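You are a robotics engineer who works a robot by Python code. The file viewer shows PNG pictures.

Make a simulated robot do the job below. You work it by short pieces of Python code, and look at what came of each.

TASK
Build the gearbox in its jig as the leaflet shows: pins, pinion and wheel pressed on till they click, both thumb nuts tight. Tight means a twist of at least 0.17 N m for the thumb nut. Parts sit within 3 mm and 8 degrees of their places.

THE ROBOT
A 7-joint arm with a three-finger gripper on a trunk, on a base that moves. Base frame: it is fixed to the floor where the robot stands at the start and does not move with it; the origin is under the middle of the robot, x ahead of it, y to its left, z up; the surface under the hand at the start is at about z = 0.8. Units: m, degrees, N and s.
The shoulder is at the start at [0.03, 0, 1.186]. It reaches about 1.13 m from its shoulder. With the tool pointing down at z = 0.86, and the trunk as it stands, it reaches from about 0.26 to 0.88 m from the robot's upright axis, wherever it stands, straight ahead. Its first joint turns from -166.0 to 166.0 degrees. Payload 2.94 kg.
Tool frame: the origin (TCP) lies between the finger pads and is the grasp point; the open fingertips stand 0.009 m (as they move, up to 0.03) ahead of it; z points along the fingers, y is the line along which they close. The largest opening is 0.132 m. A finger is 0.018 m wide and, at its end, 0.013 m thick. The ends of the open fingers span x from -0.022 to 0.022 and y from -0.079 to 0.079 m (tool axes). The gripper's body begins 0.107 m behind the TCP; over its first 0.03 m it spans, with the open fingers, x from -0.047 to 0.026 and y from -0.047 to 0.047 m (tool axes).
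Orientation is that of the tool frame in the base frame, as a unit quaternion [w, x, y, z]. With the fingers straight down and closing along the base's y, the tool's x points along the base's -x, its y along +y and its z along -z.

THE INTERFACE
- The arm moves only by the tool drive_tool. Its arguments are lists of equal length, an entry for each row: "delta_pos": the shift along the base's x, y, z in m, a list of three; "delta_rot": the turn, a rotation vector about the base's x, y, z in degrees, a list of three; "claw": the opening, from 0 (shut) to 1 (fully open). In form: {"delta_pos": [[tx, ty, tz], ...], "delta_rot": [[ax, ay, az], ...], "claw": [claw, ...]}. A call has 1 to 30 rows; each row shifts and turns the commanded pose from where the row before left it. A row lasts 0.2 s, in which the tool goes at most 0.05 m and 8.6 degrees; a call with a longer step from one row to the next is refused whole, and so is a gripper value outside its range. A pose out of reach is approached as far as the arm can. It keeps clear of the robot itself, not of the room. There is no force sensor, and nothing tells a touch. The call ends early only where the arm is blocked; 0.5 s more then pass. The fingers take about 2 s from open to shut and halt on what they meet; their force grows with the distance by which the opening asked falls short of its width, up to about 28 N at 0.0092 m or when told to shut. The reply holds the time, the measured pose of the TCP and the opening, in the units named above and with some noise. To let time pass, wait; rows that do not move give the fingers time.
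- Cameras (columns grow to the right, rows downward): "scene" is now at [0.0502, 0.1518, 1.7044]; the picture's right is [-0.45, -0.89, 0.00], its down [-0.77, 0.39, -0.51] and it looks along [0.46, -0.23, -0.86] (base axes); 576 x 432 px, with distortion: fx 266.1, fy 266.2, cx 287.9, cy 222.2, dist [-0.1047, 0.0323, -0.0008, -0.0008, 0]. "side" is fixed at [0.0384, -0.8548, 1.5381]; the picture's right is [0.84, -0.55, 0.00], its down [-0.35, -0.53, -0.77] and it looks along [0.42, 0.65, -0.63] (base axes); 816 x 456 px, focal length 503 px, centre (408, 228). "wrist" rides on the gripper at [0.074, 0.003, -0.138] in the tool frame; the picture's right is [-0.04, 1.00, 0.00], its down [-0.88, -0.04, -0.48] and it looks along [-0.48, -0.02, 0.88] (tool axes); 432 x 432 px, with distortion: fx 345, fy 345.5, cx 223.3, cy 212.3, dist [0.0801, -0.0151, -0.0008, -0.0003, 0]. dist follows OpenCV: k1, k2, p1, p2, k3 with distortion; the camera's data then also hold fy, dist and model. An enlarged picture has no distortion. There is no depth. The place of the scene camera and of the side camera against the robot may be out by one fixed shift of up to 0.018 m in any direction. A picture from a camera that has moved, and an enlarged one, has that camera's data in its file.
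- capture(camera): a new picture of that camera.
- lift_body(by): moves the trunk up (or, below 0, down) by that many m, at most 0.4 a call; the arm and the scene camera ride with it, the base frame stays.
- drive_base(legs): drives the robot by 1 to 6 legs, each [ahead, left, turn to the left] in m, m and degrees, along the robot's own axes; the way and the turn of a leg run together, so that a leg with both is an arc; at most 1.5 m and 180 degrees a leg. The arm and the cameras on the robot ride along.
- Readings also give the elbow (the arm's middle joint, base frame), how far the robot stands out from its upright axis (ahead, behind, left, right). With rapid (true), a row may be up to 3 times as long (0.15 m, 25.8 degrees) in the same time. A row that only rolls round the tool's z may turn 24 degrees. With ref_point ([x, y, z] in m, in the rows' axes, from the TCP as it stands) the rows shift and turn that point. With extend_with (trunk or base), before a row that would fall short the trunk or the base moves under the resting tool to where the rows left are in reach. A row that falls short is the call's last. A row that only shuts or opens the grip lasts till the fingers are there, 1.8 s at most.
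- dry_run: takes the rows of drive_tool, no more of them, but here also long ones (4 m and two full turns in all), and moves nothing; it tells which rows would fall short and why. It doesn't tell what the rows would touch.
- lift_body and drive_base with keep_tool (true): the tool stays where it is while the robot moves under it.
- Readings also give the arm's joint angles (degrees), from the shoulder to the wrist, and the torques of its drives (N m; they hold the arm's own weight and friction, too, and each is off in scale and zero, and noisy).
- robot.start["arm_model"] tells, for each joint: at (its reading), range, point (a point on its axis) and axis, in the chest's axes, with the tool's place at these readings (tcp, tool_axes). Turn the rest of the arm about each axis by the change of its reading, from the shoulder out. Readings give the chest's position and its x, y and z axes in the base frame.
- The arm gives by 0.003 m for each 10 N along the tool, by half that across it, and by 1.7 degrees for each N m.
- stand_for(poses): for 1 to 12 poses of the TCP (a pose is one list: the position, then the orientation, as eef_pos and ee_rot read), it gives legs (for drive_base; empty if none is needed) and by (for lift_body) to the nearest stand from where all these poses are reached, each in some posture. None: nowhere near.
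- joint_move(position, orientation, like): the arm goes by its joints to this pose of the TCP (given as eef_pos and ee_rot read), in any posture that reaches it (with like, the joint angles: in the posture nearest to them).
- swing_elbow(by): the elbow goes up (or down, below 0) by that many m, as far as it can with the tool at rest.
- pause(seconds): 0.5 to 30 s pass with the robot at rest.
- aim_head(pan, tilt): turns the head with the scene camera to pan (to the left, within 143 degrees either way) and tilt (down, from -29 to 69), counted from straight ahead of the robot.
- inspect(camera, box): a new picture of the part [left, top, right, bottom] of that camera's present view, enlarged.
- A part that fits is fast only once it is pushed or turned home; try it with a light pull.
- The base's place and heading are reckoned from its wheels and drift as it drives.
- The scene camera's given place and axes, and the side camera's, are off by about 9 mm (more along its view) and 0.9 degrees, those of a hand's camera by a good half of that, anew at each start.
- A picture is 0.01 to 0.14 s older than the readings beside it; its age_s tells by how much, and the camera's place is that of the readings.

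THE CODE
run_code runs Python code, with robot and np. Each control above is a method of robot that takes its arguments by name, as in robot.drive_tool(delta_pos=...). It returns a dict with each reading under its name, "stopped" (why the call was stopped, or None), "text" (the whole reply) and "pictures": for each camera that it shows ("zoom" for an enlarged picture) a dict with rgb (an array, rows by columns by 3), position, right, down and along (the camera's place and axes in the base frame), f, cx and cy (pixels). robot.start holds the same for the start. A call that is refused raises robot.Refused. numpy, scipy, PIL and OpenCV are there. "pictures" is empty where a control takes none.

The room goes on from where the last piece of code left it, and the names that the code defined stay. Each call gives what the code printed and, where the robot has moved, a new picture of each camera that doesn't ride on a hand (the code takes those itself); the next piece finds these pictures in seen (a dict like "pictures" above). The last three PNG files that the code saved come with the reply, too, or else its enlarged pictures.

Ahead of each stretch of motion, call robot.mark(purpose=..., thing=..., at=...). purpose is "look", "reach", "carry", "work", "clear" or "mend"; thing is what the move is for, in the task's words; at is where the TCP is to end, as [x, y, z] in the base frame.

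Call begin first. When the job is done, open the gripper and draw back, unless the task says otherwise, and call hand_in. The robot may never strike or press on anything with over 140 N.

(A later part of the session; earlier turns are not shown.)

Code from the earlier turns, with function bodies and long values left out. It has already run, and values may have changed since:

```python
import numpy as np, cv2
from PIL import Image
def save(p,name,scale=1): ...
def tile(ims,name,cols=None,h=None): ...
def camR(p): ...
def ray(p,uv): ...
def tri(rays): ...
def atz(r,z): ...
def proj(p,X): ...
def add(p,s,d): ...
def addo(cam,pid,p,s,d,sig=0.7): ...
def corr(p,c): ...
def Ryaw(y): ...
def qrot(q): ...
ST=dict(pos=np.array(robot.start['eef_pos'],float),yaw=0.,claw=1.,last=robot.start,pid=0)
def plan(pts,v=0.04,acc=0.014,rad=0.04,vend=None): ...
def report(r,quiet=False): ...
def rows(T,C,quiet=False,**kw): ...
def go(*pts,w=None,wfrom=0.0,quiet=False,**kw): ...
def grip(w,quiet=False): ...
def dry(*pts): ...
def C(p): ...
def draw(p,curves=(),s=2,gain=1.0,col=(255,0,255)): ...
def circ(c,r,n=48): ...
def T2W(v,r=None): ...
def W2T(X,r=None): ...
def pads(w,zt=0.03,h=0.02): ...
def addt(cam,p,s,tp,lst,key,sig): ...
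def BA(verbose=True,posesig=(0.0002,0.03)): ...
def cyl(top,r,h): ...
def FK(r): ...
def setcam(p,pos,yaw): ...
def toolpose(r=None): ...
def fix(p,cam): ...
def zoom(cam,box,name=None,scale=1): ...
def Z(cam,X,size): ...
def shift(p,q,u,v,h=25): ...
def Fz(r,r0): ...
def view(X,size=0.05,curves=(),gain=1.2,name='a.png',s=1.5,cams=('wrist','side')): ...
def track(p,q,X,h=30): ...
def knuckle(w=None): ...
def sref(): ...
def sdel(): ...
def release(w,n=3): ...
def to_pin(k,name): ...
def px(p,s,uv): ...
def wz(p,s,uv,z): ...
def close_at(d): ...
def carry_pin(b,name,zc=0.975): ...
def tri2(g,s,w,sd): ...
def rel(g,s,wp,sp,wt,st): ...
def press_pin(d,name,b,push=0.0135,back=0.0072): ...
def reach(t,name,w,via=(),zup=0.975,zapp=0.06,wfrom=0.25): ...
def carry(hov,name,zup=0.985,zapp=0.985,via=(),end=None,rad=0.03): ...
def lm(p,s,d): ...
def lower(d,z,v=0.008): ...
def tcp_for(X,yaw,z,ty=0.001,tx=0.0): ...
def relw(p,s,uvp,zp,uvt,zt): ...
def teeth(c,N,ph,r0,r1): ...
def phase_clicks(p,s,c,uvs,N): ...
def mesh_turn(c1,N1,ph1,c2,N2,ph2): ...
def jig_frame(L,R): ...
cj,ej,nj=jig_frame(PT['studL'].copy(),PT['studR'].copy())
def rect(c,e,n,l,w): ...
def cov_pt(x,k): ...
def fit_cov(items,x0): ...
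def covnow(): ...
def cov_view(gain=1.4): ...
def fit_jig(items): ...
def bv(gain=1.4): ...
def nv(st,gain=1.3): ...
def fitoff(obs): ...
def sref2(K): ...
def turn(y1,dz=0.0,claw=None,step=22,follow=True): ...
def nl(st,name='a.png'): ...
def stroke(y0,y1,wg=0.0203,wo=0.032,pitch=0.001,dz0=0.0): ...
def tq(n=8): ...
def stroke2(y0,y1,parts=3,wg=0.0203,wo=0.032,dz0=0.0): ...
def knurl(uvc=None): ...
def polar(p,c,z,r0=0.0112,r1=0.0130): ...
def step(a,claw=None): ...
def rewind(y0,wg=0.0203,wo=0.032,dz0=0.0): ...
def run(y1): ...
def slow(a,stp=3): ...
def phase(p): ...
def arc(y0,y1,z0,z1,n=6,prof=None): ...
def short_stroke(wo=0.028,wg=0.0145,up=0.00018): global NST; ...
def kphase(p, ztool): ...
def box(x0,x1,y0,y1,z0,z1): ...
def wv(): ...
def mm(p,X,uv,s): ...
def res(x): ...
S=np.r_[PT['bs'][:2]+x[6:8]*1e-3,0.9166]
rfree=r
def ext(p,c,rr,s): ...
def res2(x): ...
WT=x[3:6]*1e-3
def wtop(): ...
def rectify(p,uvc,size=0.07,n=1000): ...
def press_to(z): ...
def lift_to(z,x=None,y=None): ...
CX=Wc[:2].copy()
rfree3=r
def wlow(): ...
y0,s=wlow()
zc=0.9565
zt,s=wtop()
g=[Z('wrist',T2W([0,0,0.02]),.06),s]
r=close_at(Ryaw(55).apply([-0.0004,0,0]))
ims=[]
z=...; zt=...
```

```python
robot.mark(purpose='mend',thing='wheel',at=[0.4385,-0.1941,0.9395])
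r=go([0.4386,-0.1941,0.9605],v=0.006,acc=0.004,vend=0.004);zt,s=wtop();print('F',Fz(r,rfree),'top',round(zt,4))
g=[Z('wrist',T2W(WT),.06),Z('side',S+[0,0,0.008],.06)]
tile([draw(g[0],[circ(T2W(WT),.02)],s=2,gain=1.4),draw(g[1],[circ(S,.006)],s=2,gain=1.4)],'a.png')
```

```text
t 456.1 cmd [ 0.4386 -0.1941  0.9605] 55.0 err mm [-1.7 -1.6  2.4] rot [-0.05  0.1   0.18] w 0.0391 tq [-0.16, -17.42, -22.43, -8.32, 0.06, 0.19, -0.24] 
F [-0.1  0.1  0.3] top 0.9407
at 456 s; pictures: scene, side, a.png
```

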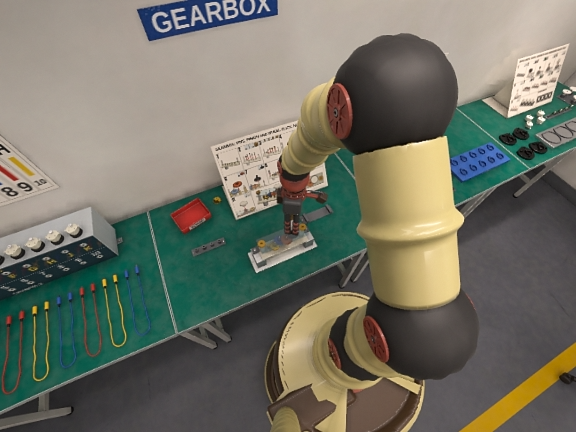

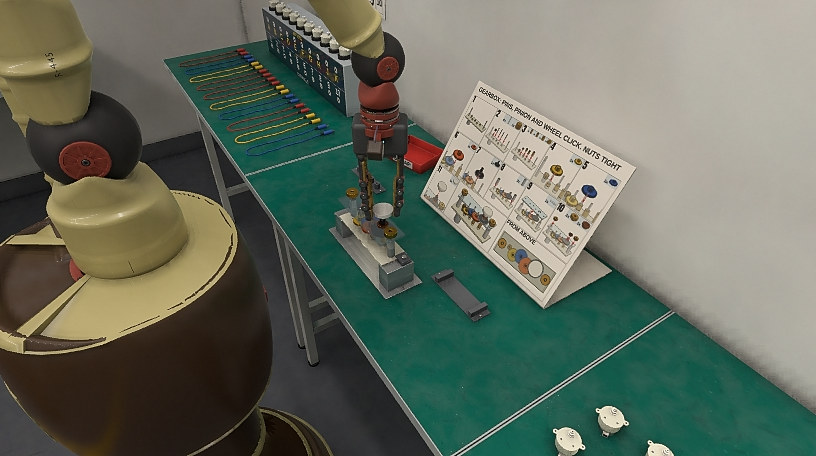

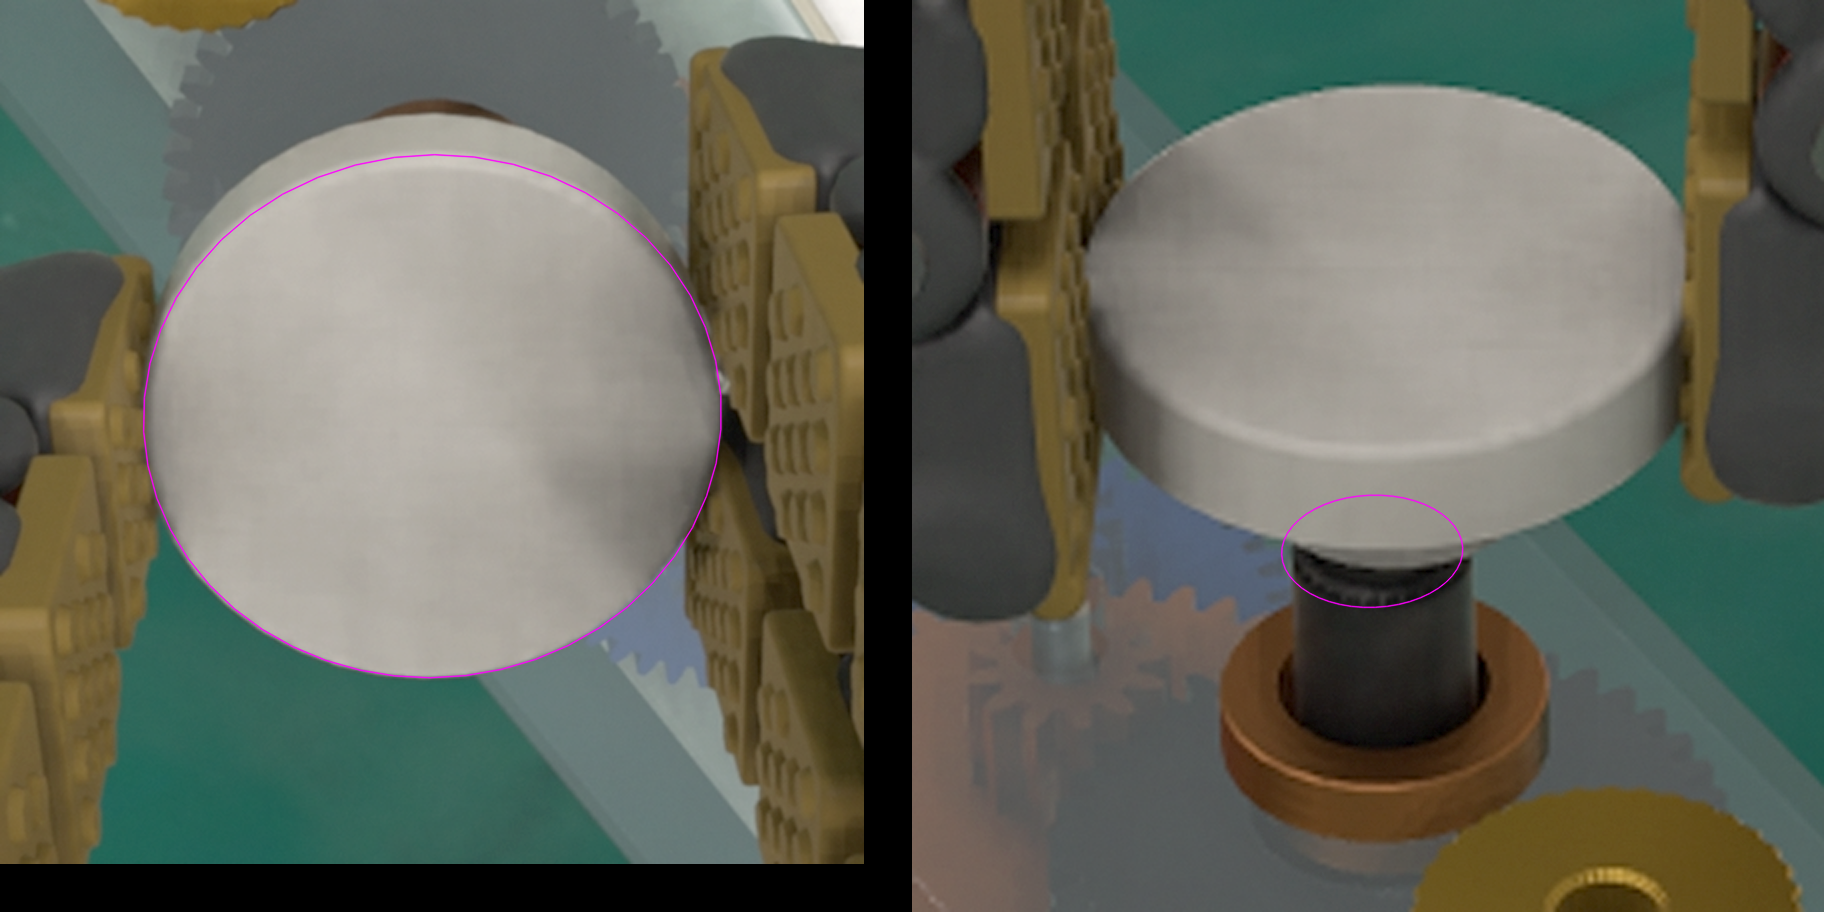

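```python
for zw in (0.019,0.020):
    ez=0.9407+zw-0.9605
    far=W2T(wz(g[0],2,(430,680),0.9605-zw-0.0005))[0]+0.0199;near=W2T(wz(g[0],2,(433,114),0.9605-zw-0.008))[0]-0.02
    bx=W2T(wz(g[0],2,(435,99),0.900-ez))[0]-0.011;print(zw,np.round(np.array([far,near,bx])*1e3,2))
dx=float(np.clip(bx-(far+near)/2,-0.001,0.001))
XY=ST['pos'][:2]+Ryaw(55).apply([dx,0.0009,0])[:2];print(XY)
robot.mark(purpose='work',thing='wheel',at=[XY[0],XY[1],0.9388])
r=go([XY[0],XY[1],0.958],[XY[0],XY[1],0.9485],v=0.004,acc=0.003,rad=0.002,vend=0.003);zt,s=wtop();F=Fz(r,rfree);print('F',F,'top',round(zt,4))
ims=[]
if F[2]<4:
    r=go([XY[0],XY[1],0.9458],[XY[0]-0.0014,XY[1]+0.0002,0.9388],v=0.004,acc=0.003,rad=0.001,vend=0.002);zt,s=wtop();F=Fz(r,rfree);print('F',F,'top',round(zt,4))
    ims=[draw(Z('side',S+[0,0,-0.018],.07),[],s=1.2,gain=1.5)]
    if zt<0.9266 and F[2]>14:
        F,zt=lift_to(0.9502,XY[0],XY[1])
tile(ims+[draw(s,[],s=1.2)],'a.png',cols=3)
```

```text
0.019 [-0.27 -0.25 -0.93]
0.02 [-0.88 -0.59 -1.25]
[ 0.4382 -0.1932]
t 457.2 cmd [ 0.4382 -0.1932  0.9485] 55.0 err mm [ 0.6 -1.3  2.5] rot [-0.05  0.1   0.18] w 0.0391 tq [0.52, -18.62, -22.1, -7.47, 0.19, 0.19, -0.41] 
F [ 0.4  0.6 -0.3] top 0.9293
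t 458.4 cmd [ 0.4368 -0.193   0.9388] 55.0 err mm [-1.  -1.4  9.2] rot [-0.15  0.05  0.18] w 0.0391 tq [-0.83, -10.47, -14.49, -4.42, 0.16, -0.39, -0.3] 
F [-2.3 -0.8 20.3] top 0.9258
t 459.6 cmd [ 0.4382 -0.1932  0.9502] 55.0 err mm [-0.3 -2.2  0.9] rot [-0.05  0.1   0.18] w 0.0391 tq [0.24, -17.71, -22.42, -8.14, 0.15, 0.44, -0.35] 
F [ 0.9  0.3 -0.9] top 0.9297
at 460 s; pictures: scene, side, a.png
```

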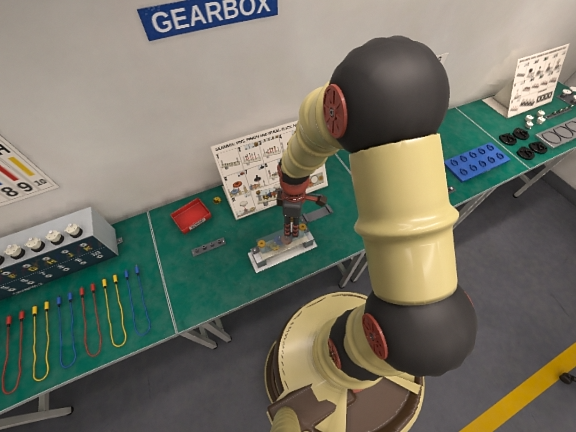

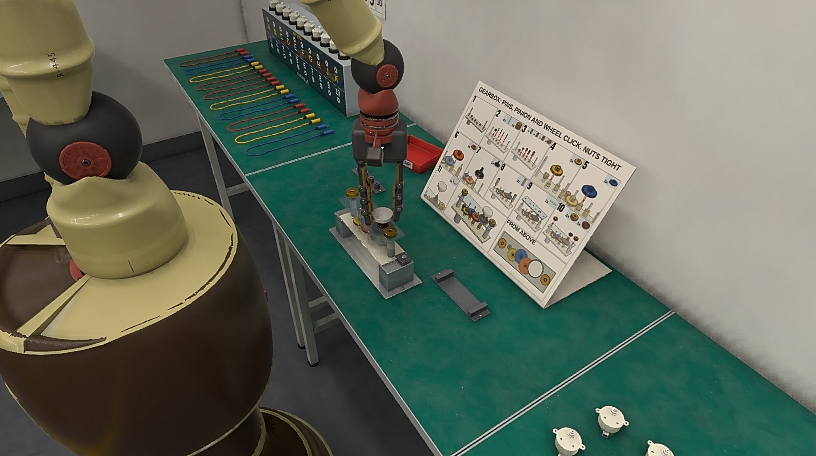

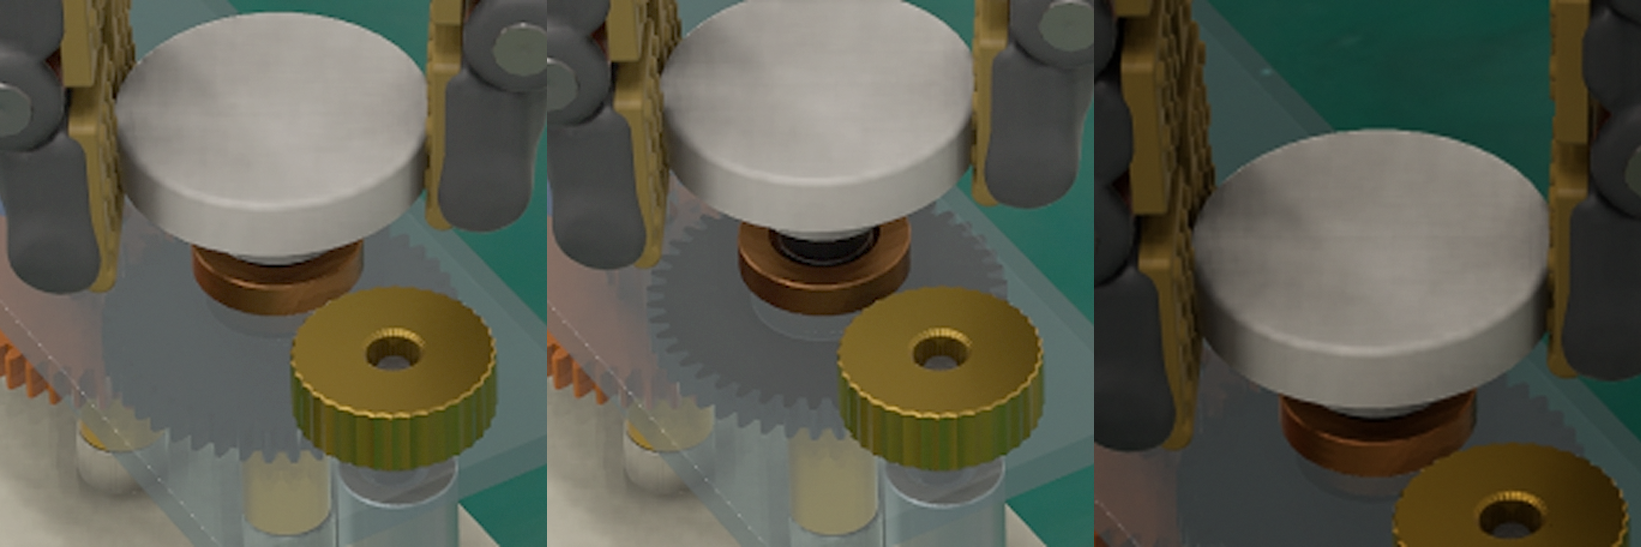

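```python
p0=ST['pos'].copy()
robot.mark(purpose='work',thing='wheel',at=[p0[0],p0[1],0.9445])
r=go([p0[0]-0.0002,p0[1],0.9445],v=0.004,acc=0.003,vend=0.002);zt,s0=wtop();print('F',Fz(r,rfree),'top',round(zt,4))
robot.mark(purpose='clear',thing='wheel',at=[0.44,-0.17,1.06])
release(0.052)
r=go([p0[0],p0[1],1.0],[0.44,-0.17,1.06],rad=0.02,acc=0.012,w=0.09,wfrom=0.4)
zt,s0=wtop();print('top',round(zt,4))
s=Z('side',cj+[0,0,0.03],0.2);Image.fromarray(draw(s,[],s=2.6,gain=1.3)).save('a.png')
w=Z('wrist',[0.434,-0.157,0.89],0.22);Image.fromarray(draw(w,[],s=2.6,gain=1.2)).save('b.png')
f=zoom('side',[485,235,555,295]);Image.fromarray(draw(f,[],s=1.5,gain=1.1)).save('c.png')
```

```text
t 460.6 cmd [ 0.438  -0.1932  0.9445] 55.0 err mm [-1.6 -1.1  3.3] rot [-0.05  0.1   0.18] w 0.0391 tq [0.65, -16.1, -20.12, -6.96, 0.17, 0.07, -0.37] 
F [-0.2  1.   5.2] top 0.9257
t 463.3 cmd [ 0.44 -0.17  1.06] 55.0 err mm [-2.1 -1.2  2.9] rot [-0.11  0.2   0.18] w 0.0897 tq [0.43, -14.2, -21.72, -9.86, 0.19, 0.32, -0.38] 
top 0.9257
at 463 s; pictures: scene, side, a.png, b.png, c.png
```

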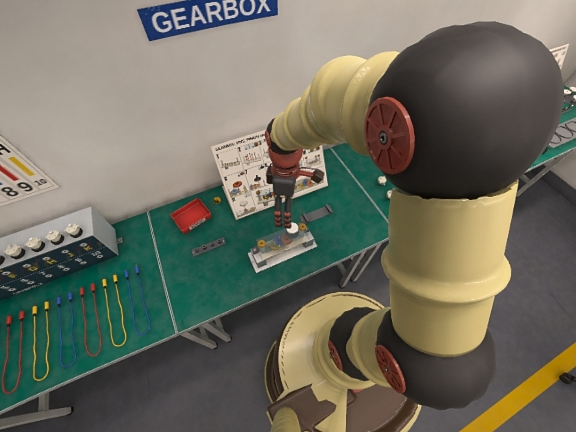

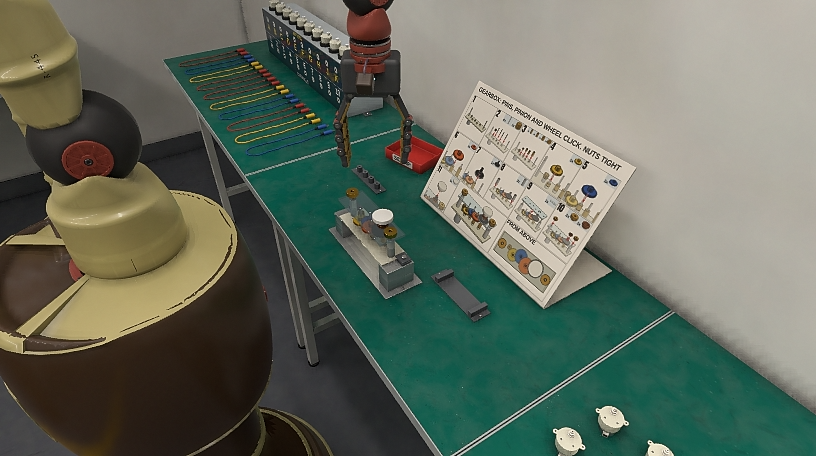

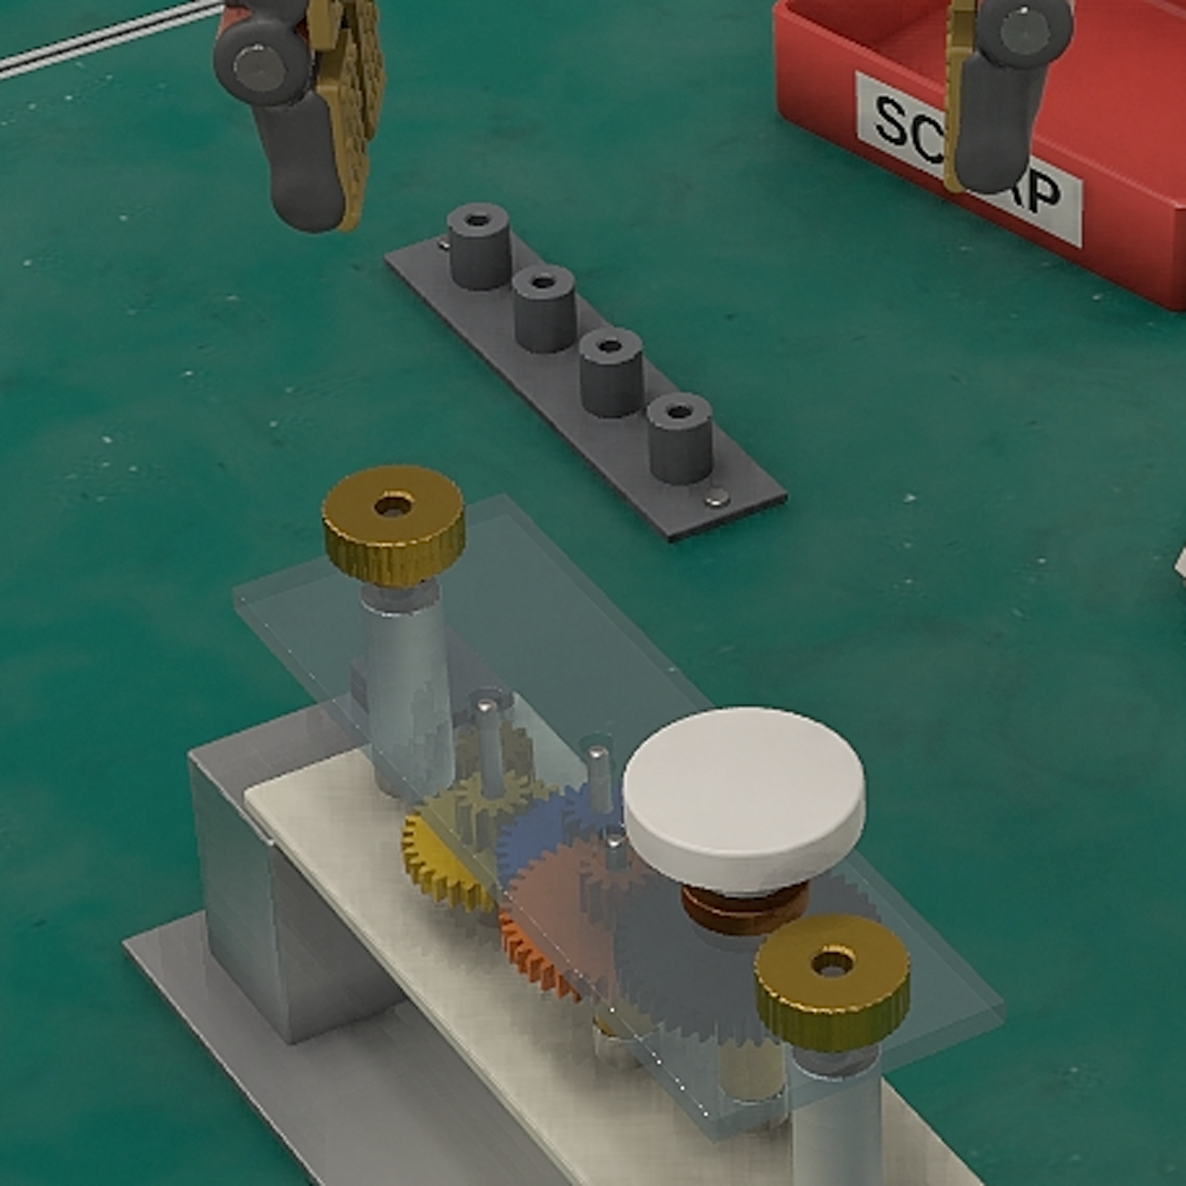

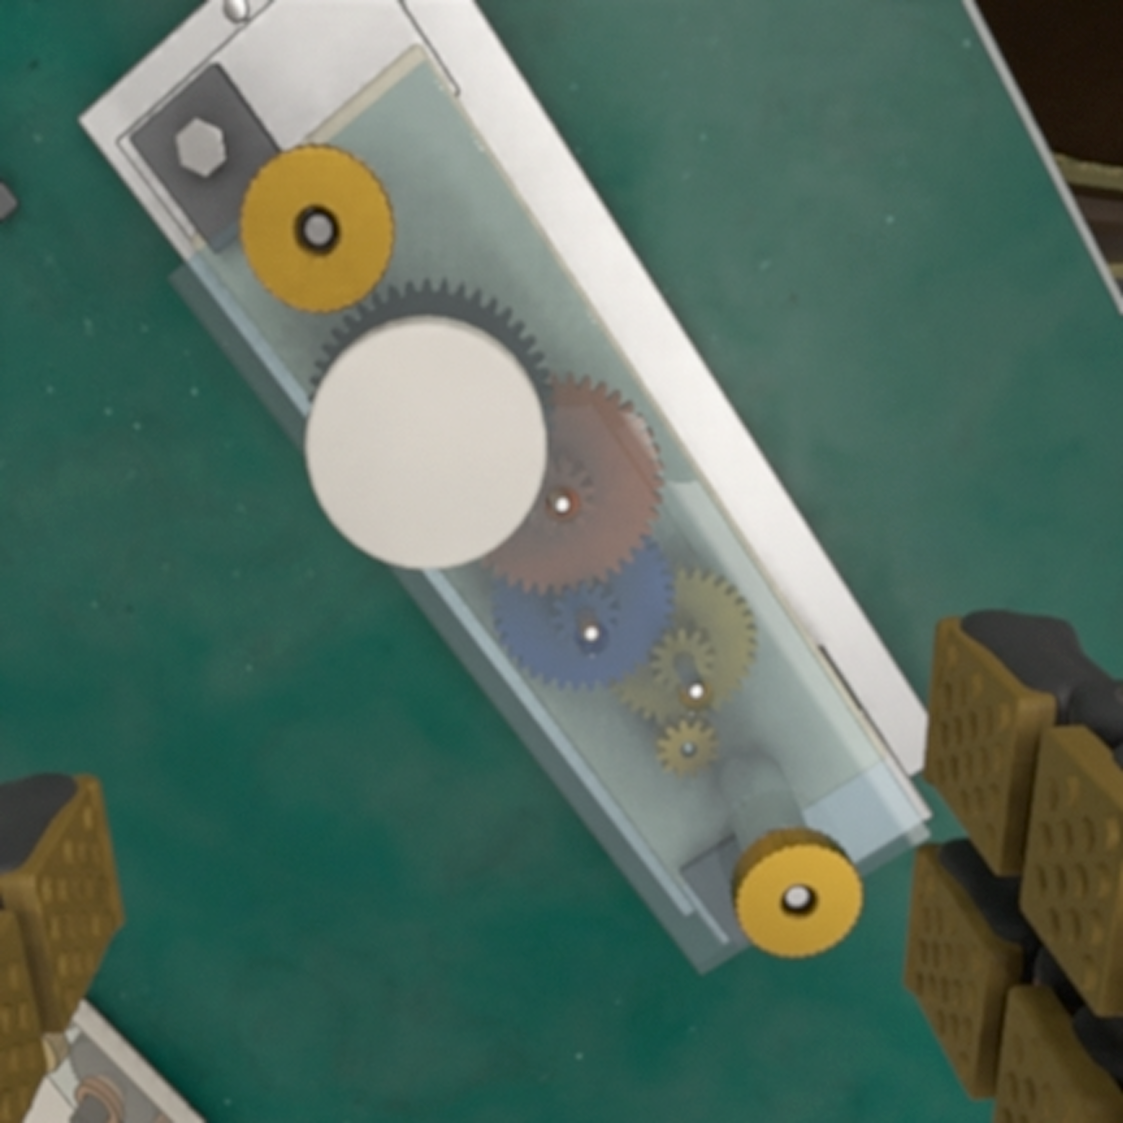

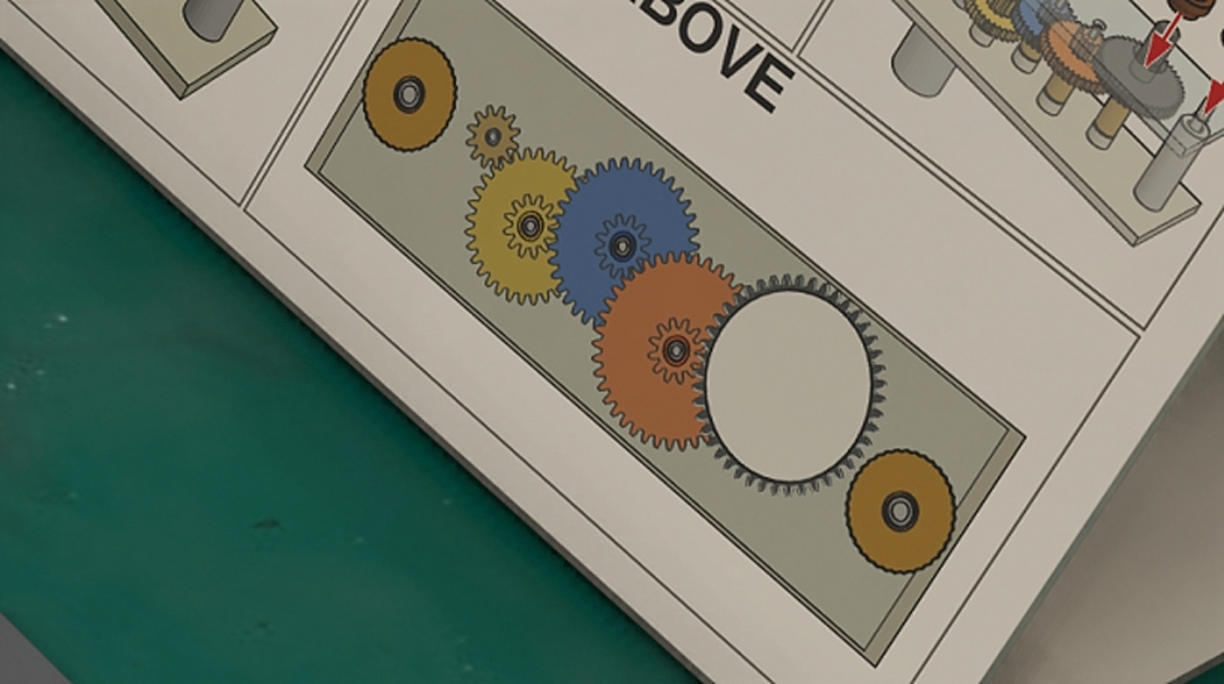

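Request:
hand_in()

```text
Handed in.
```

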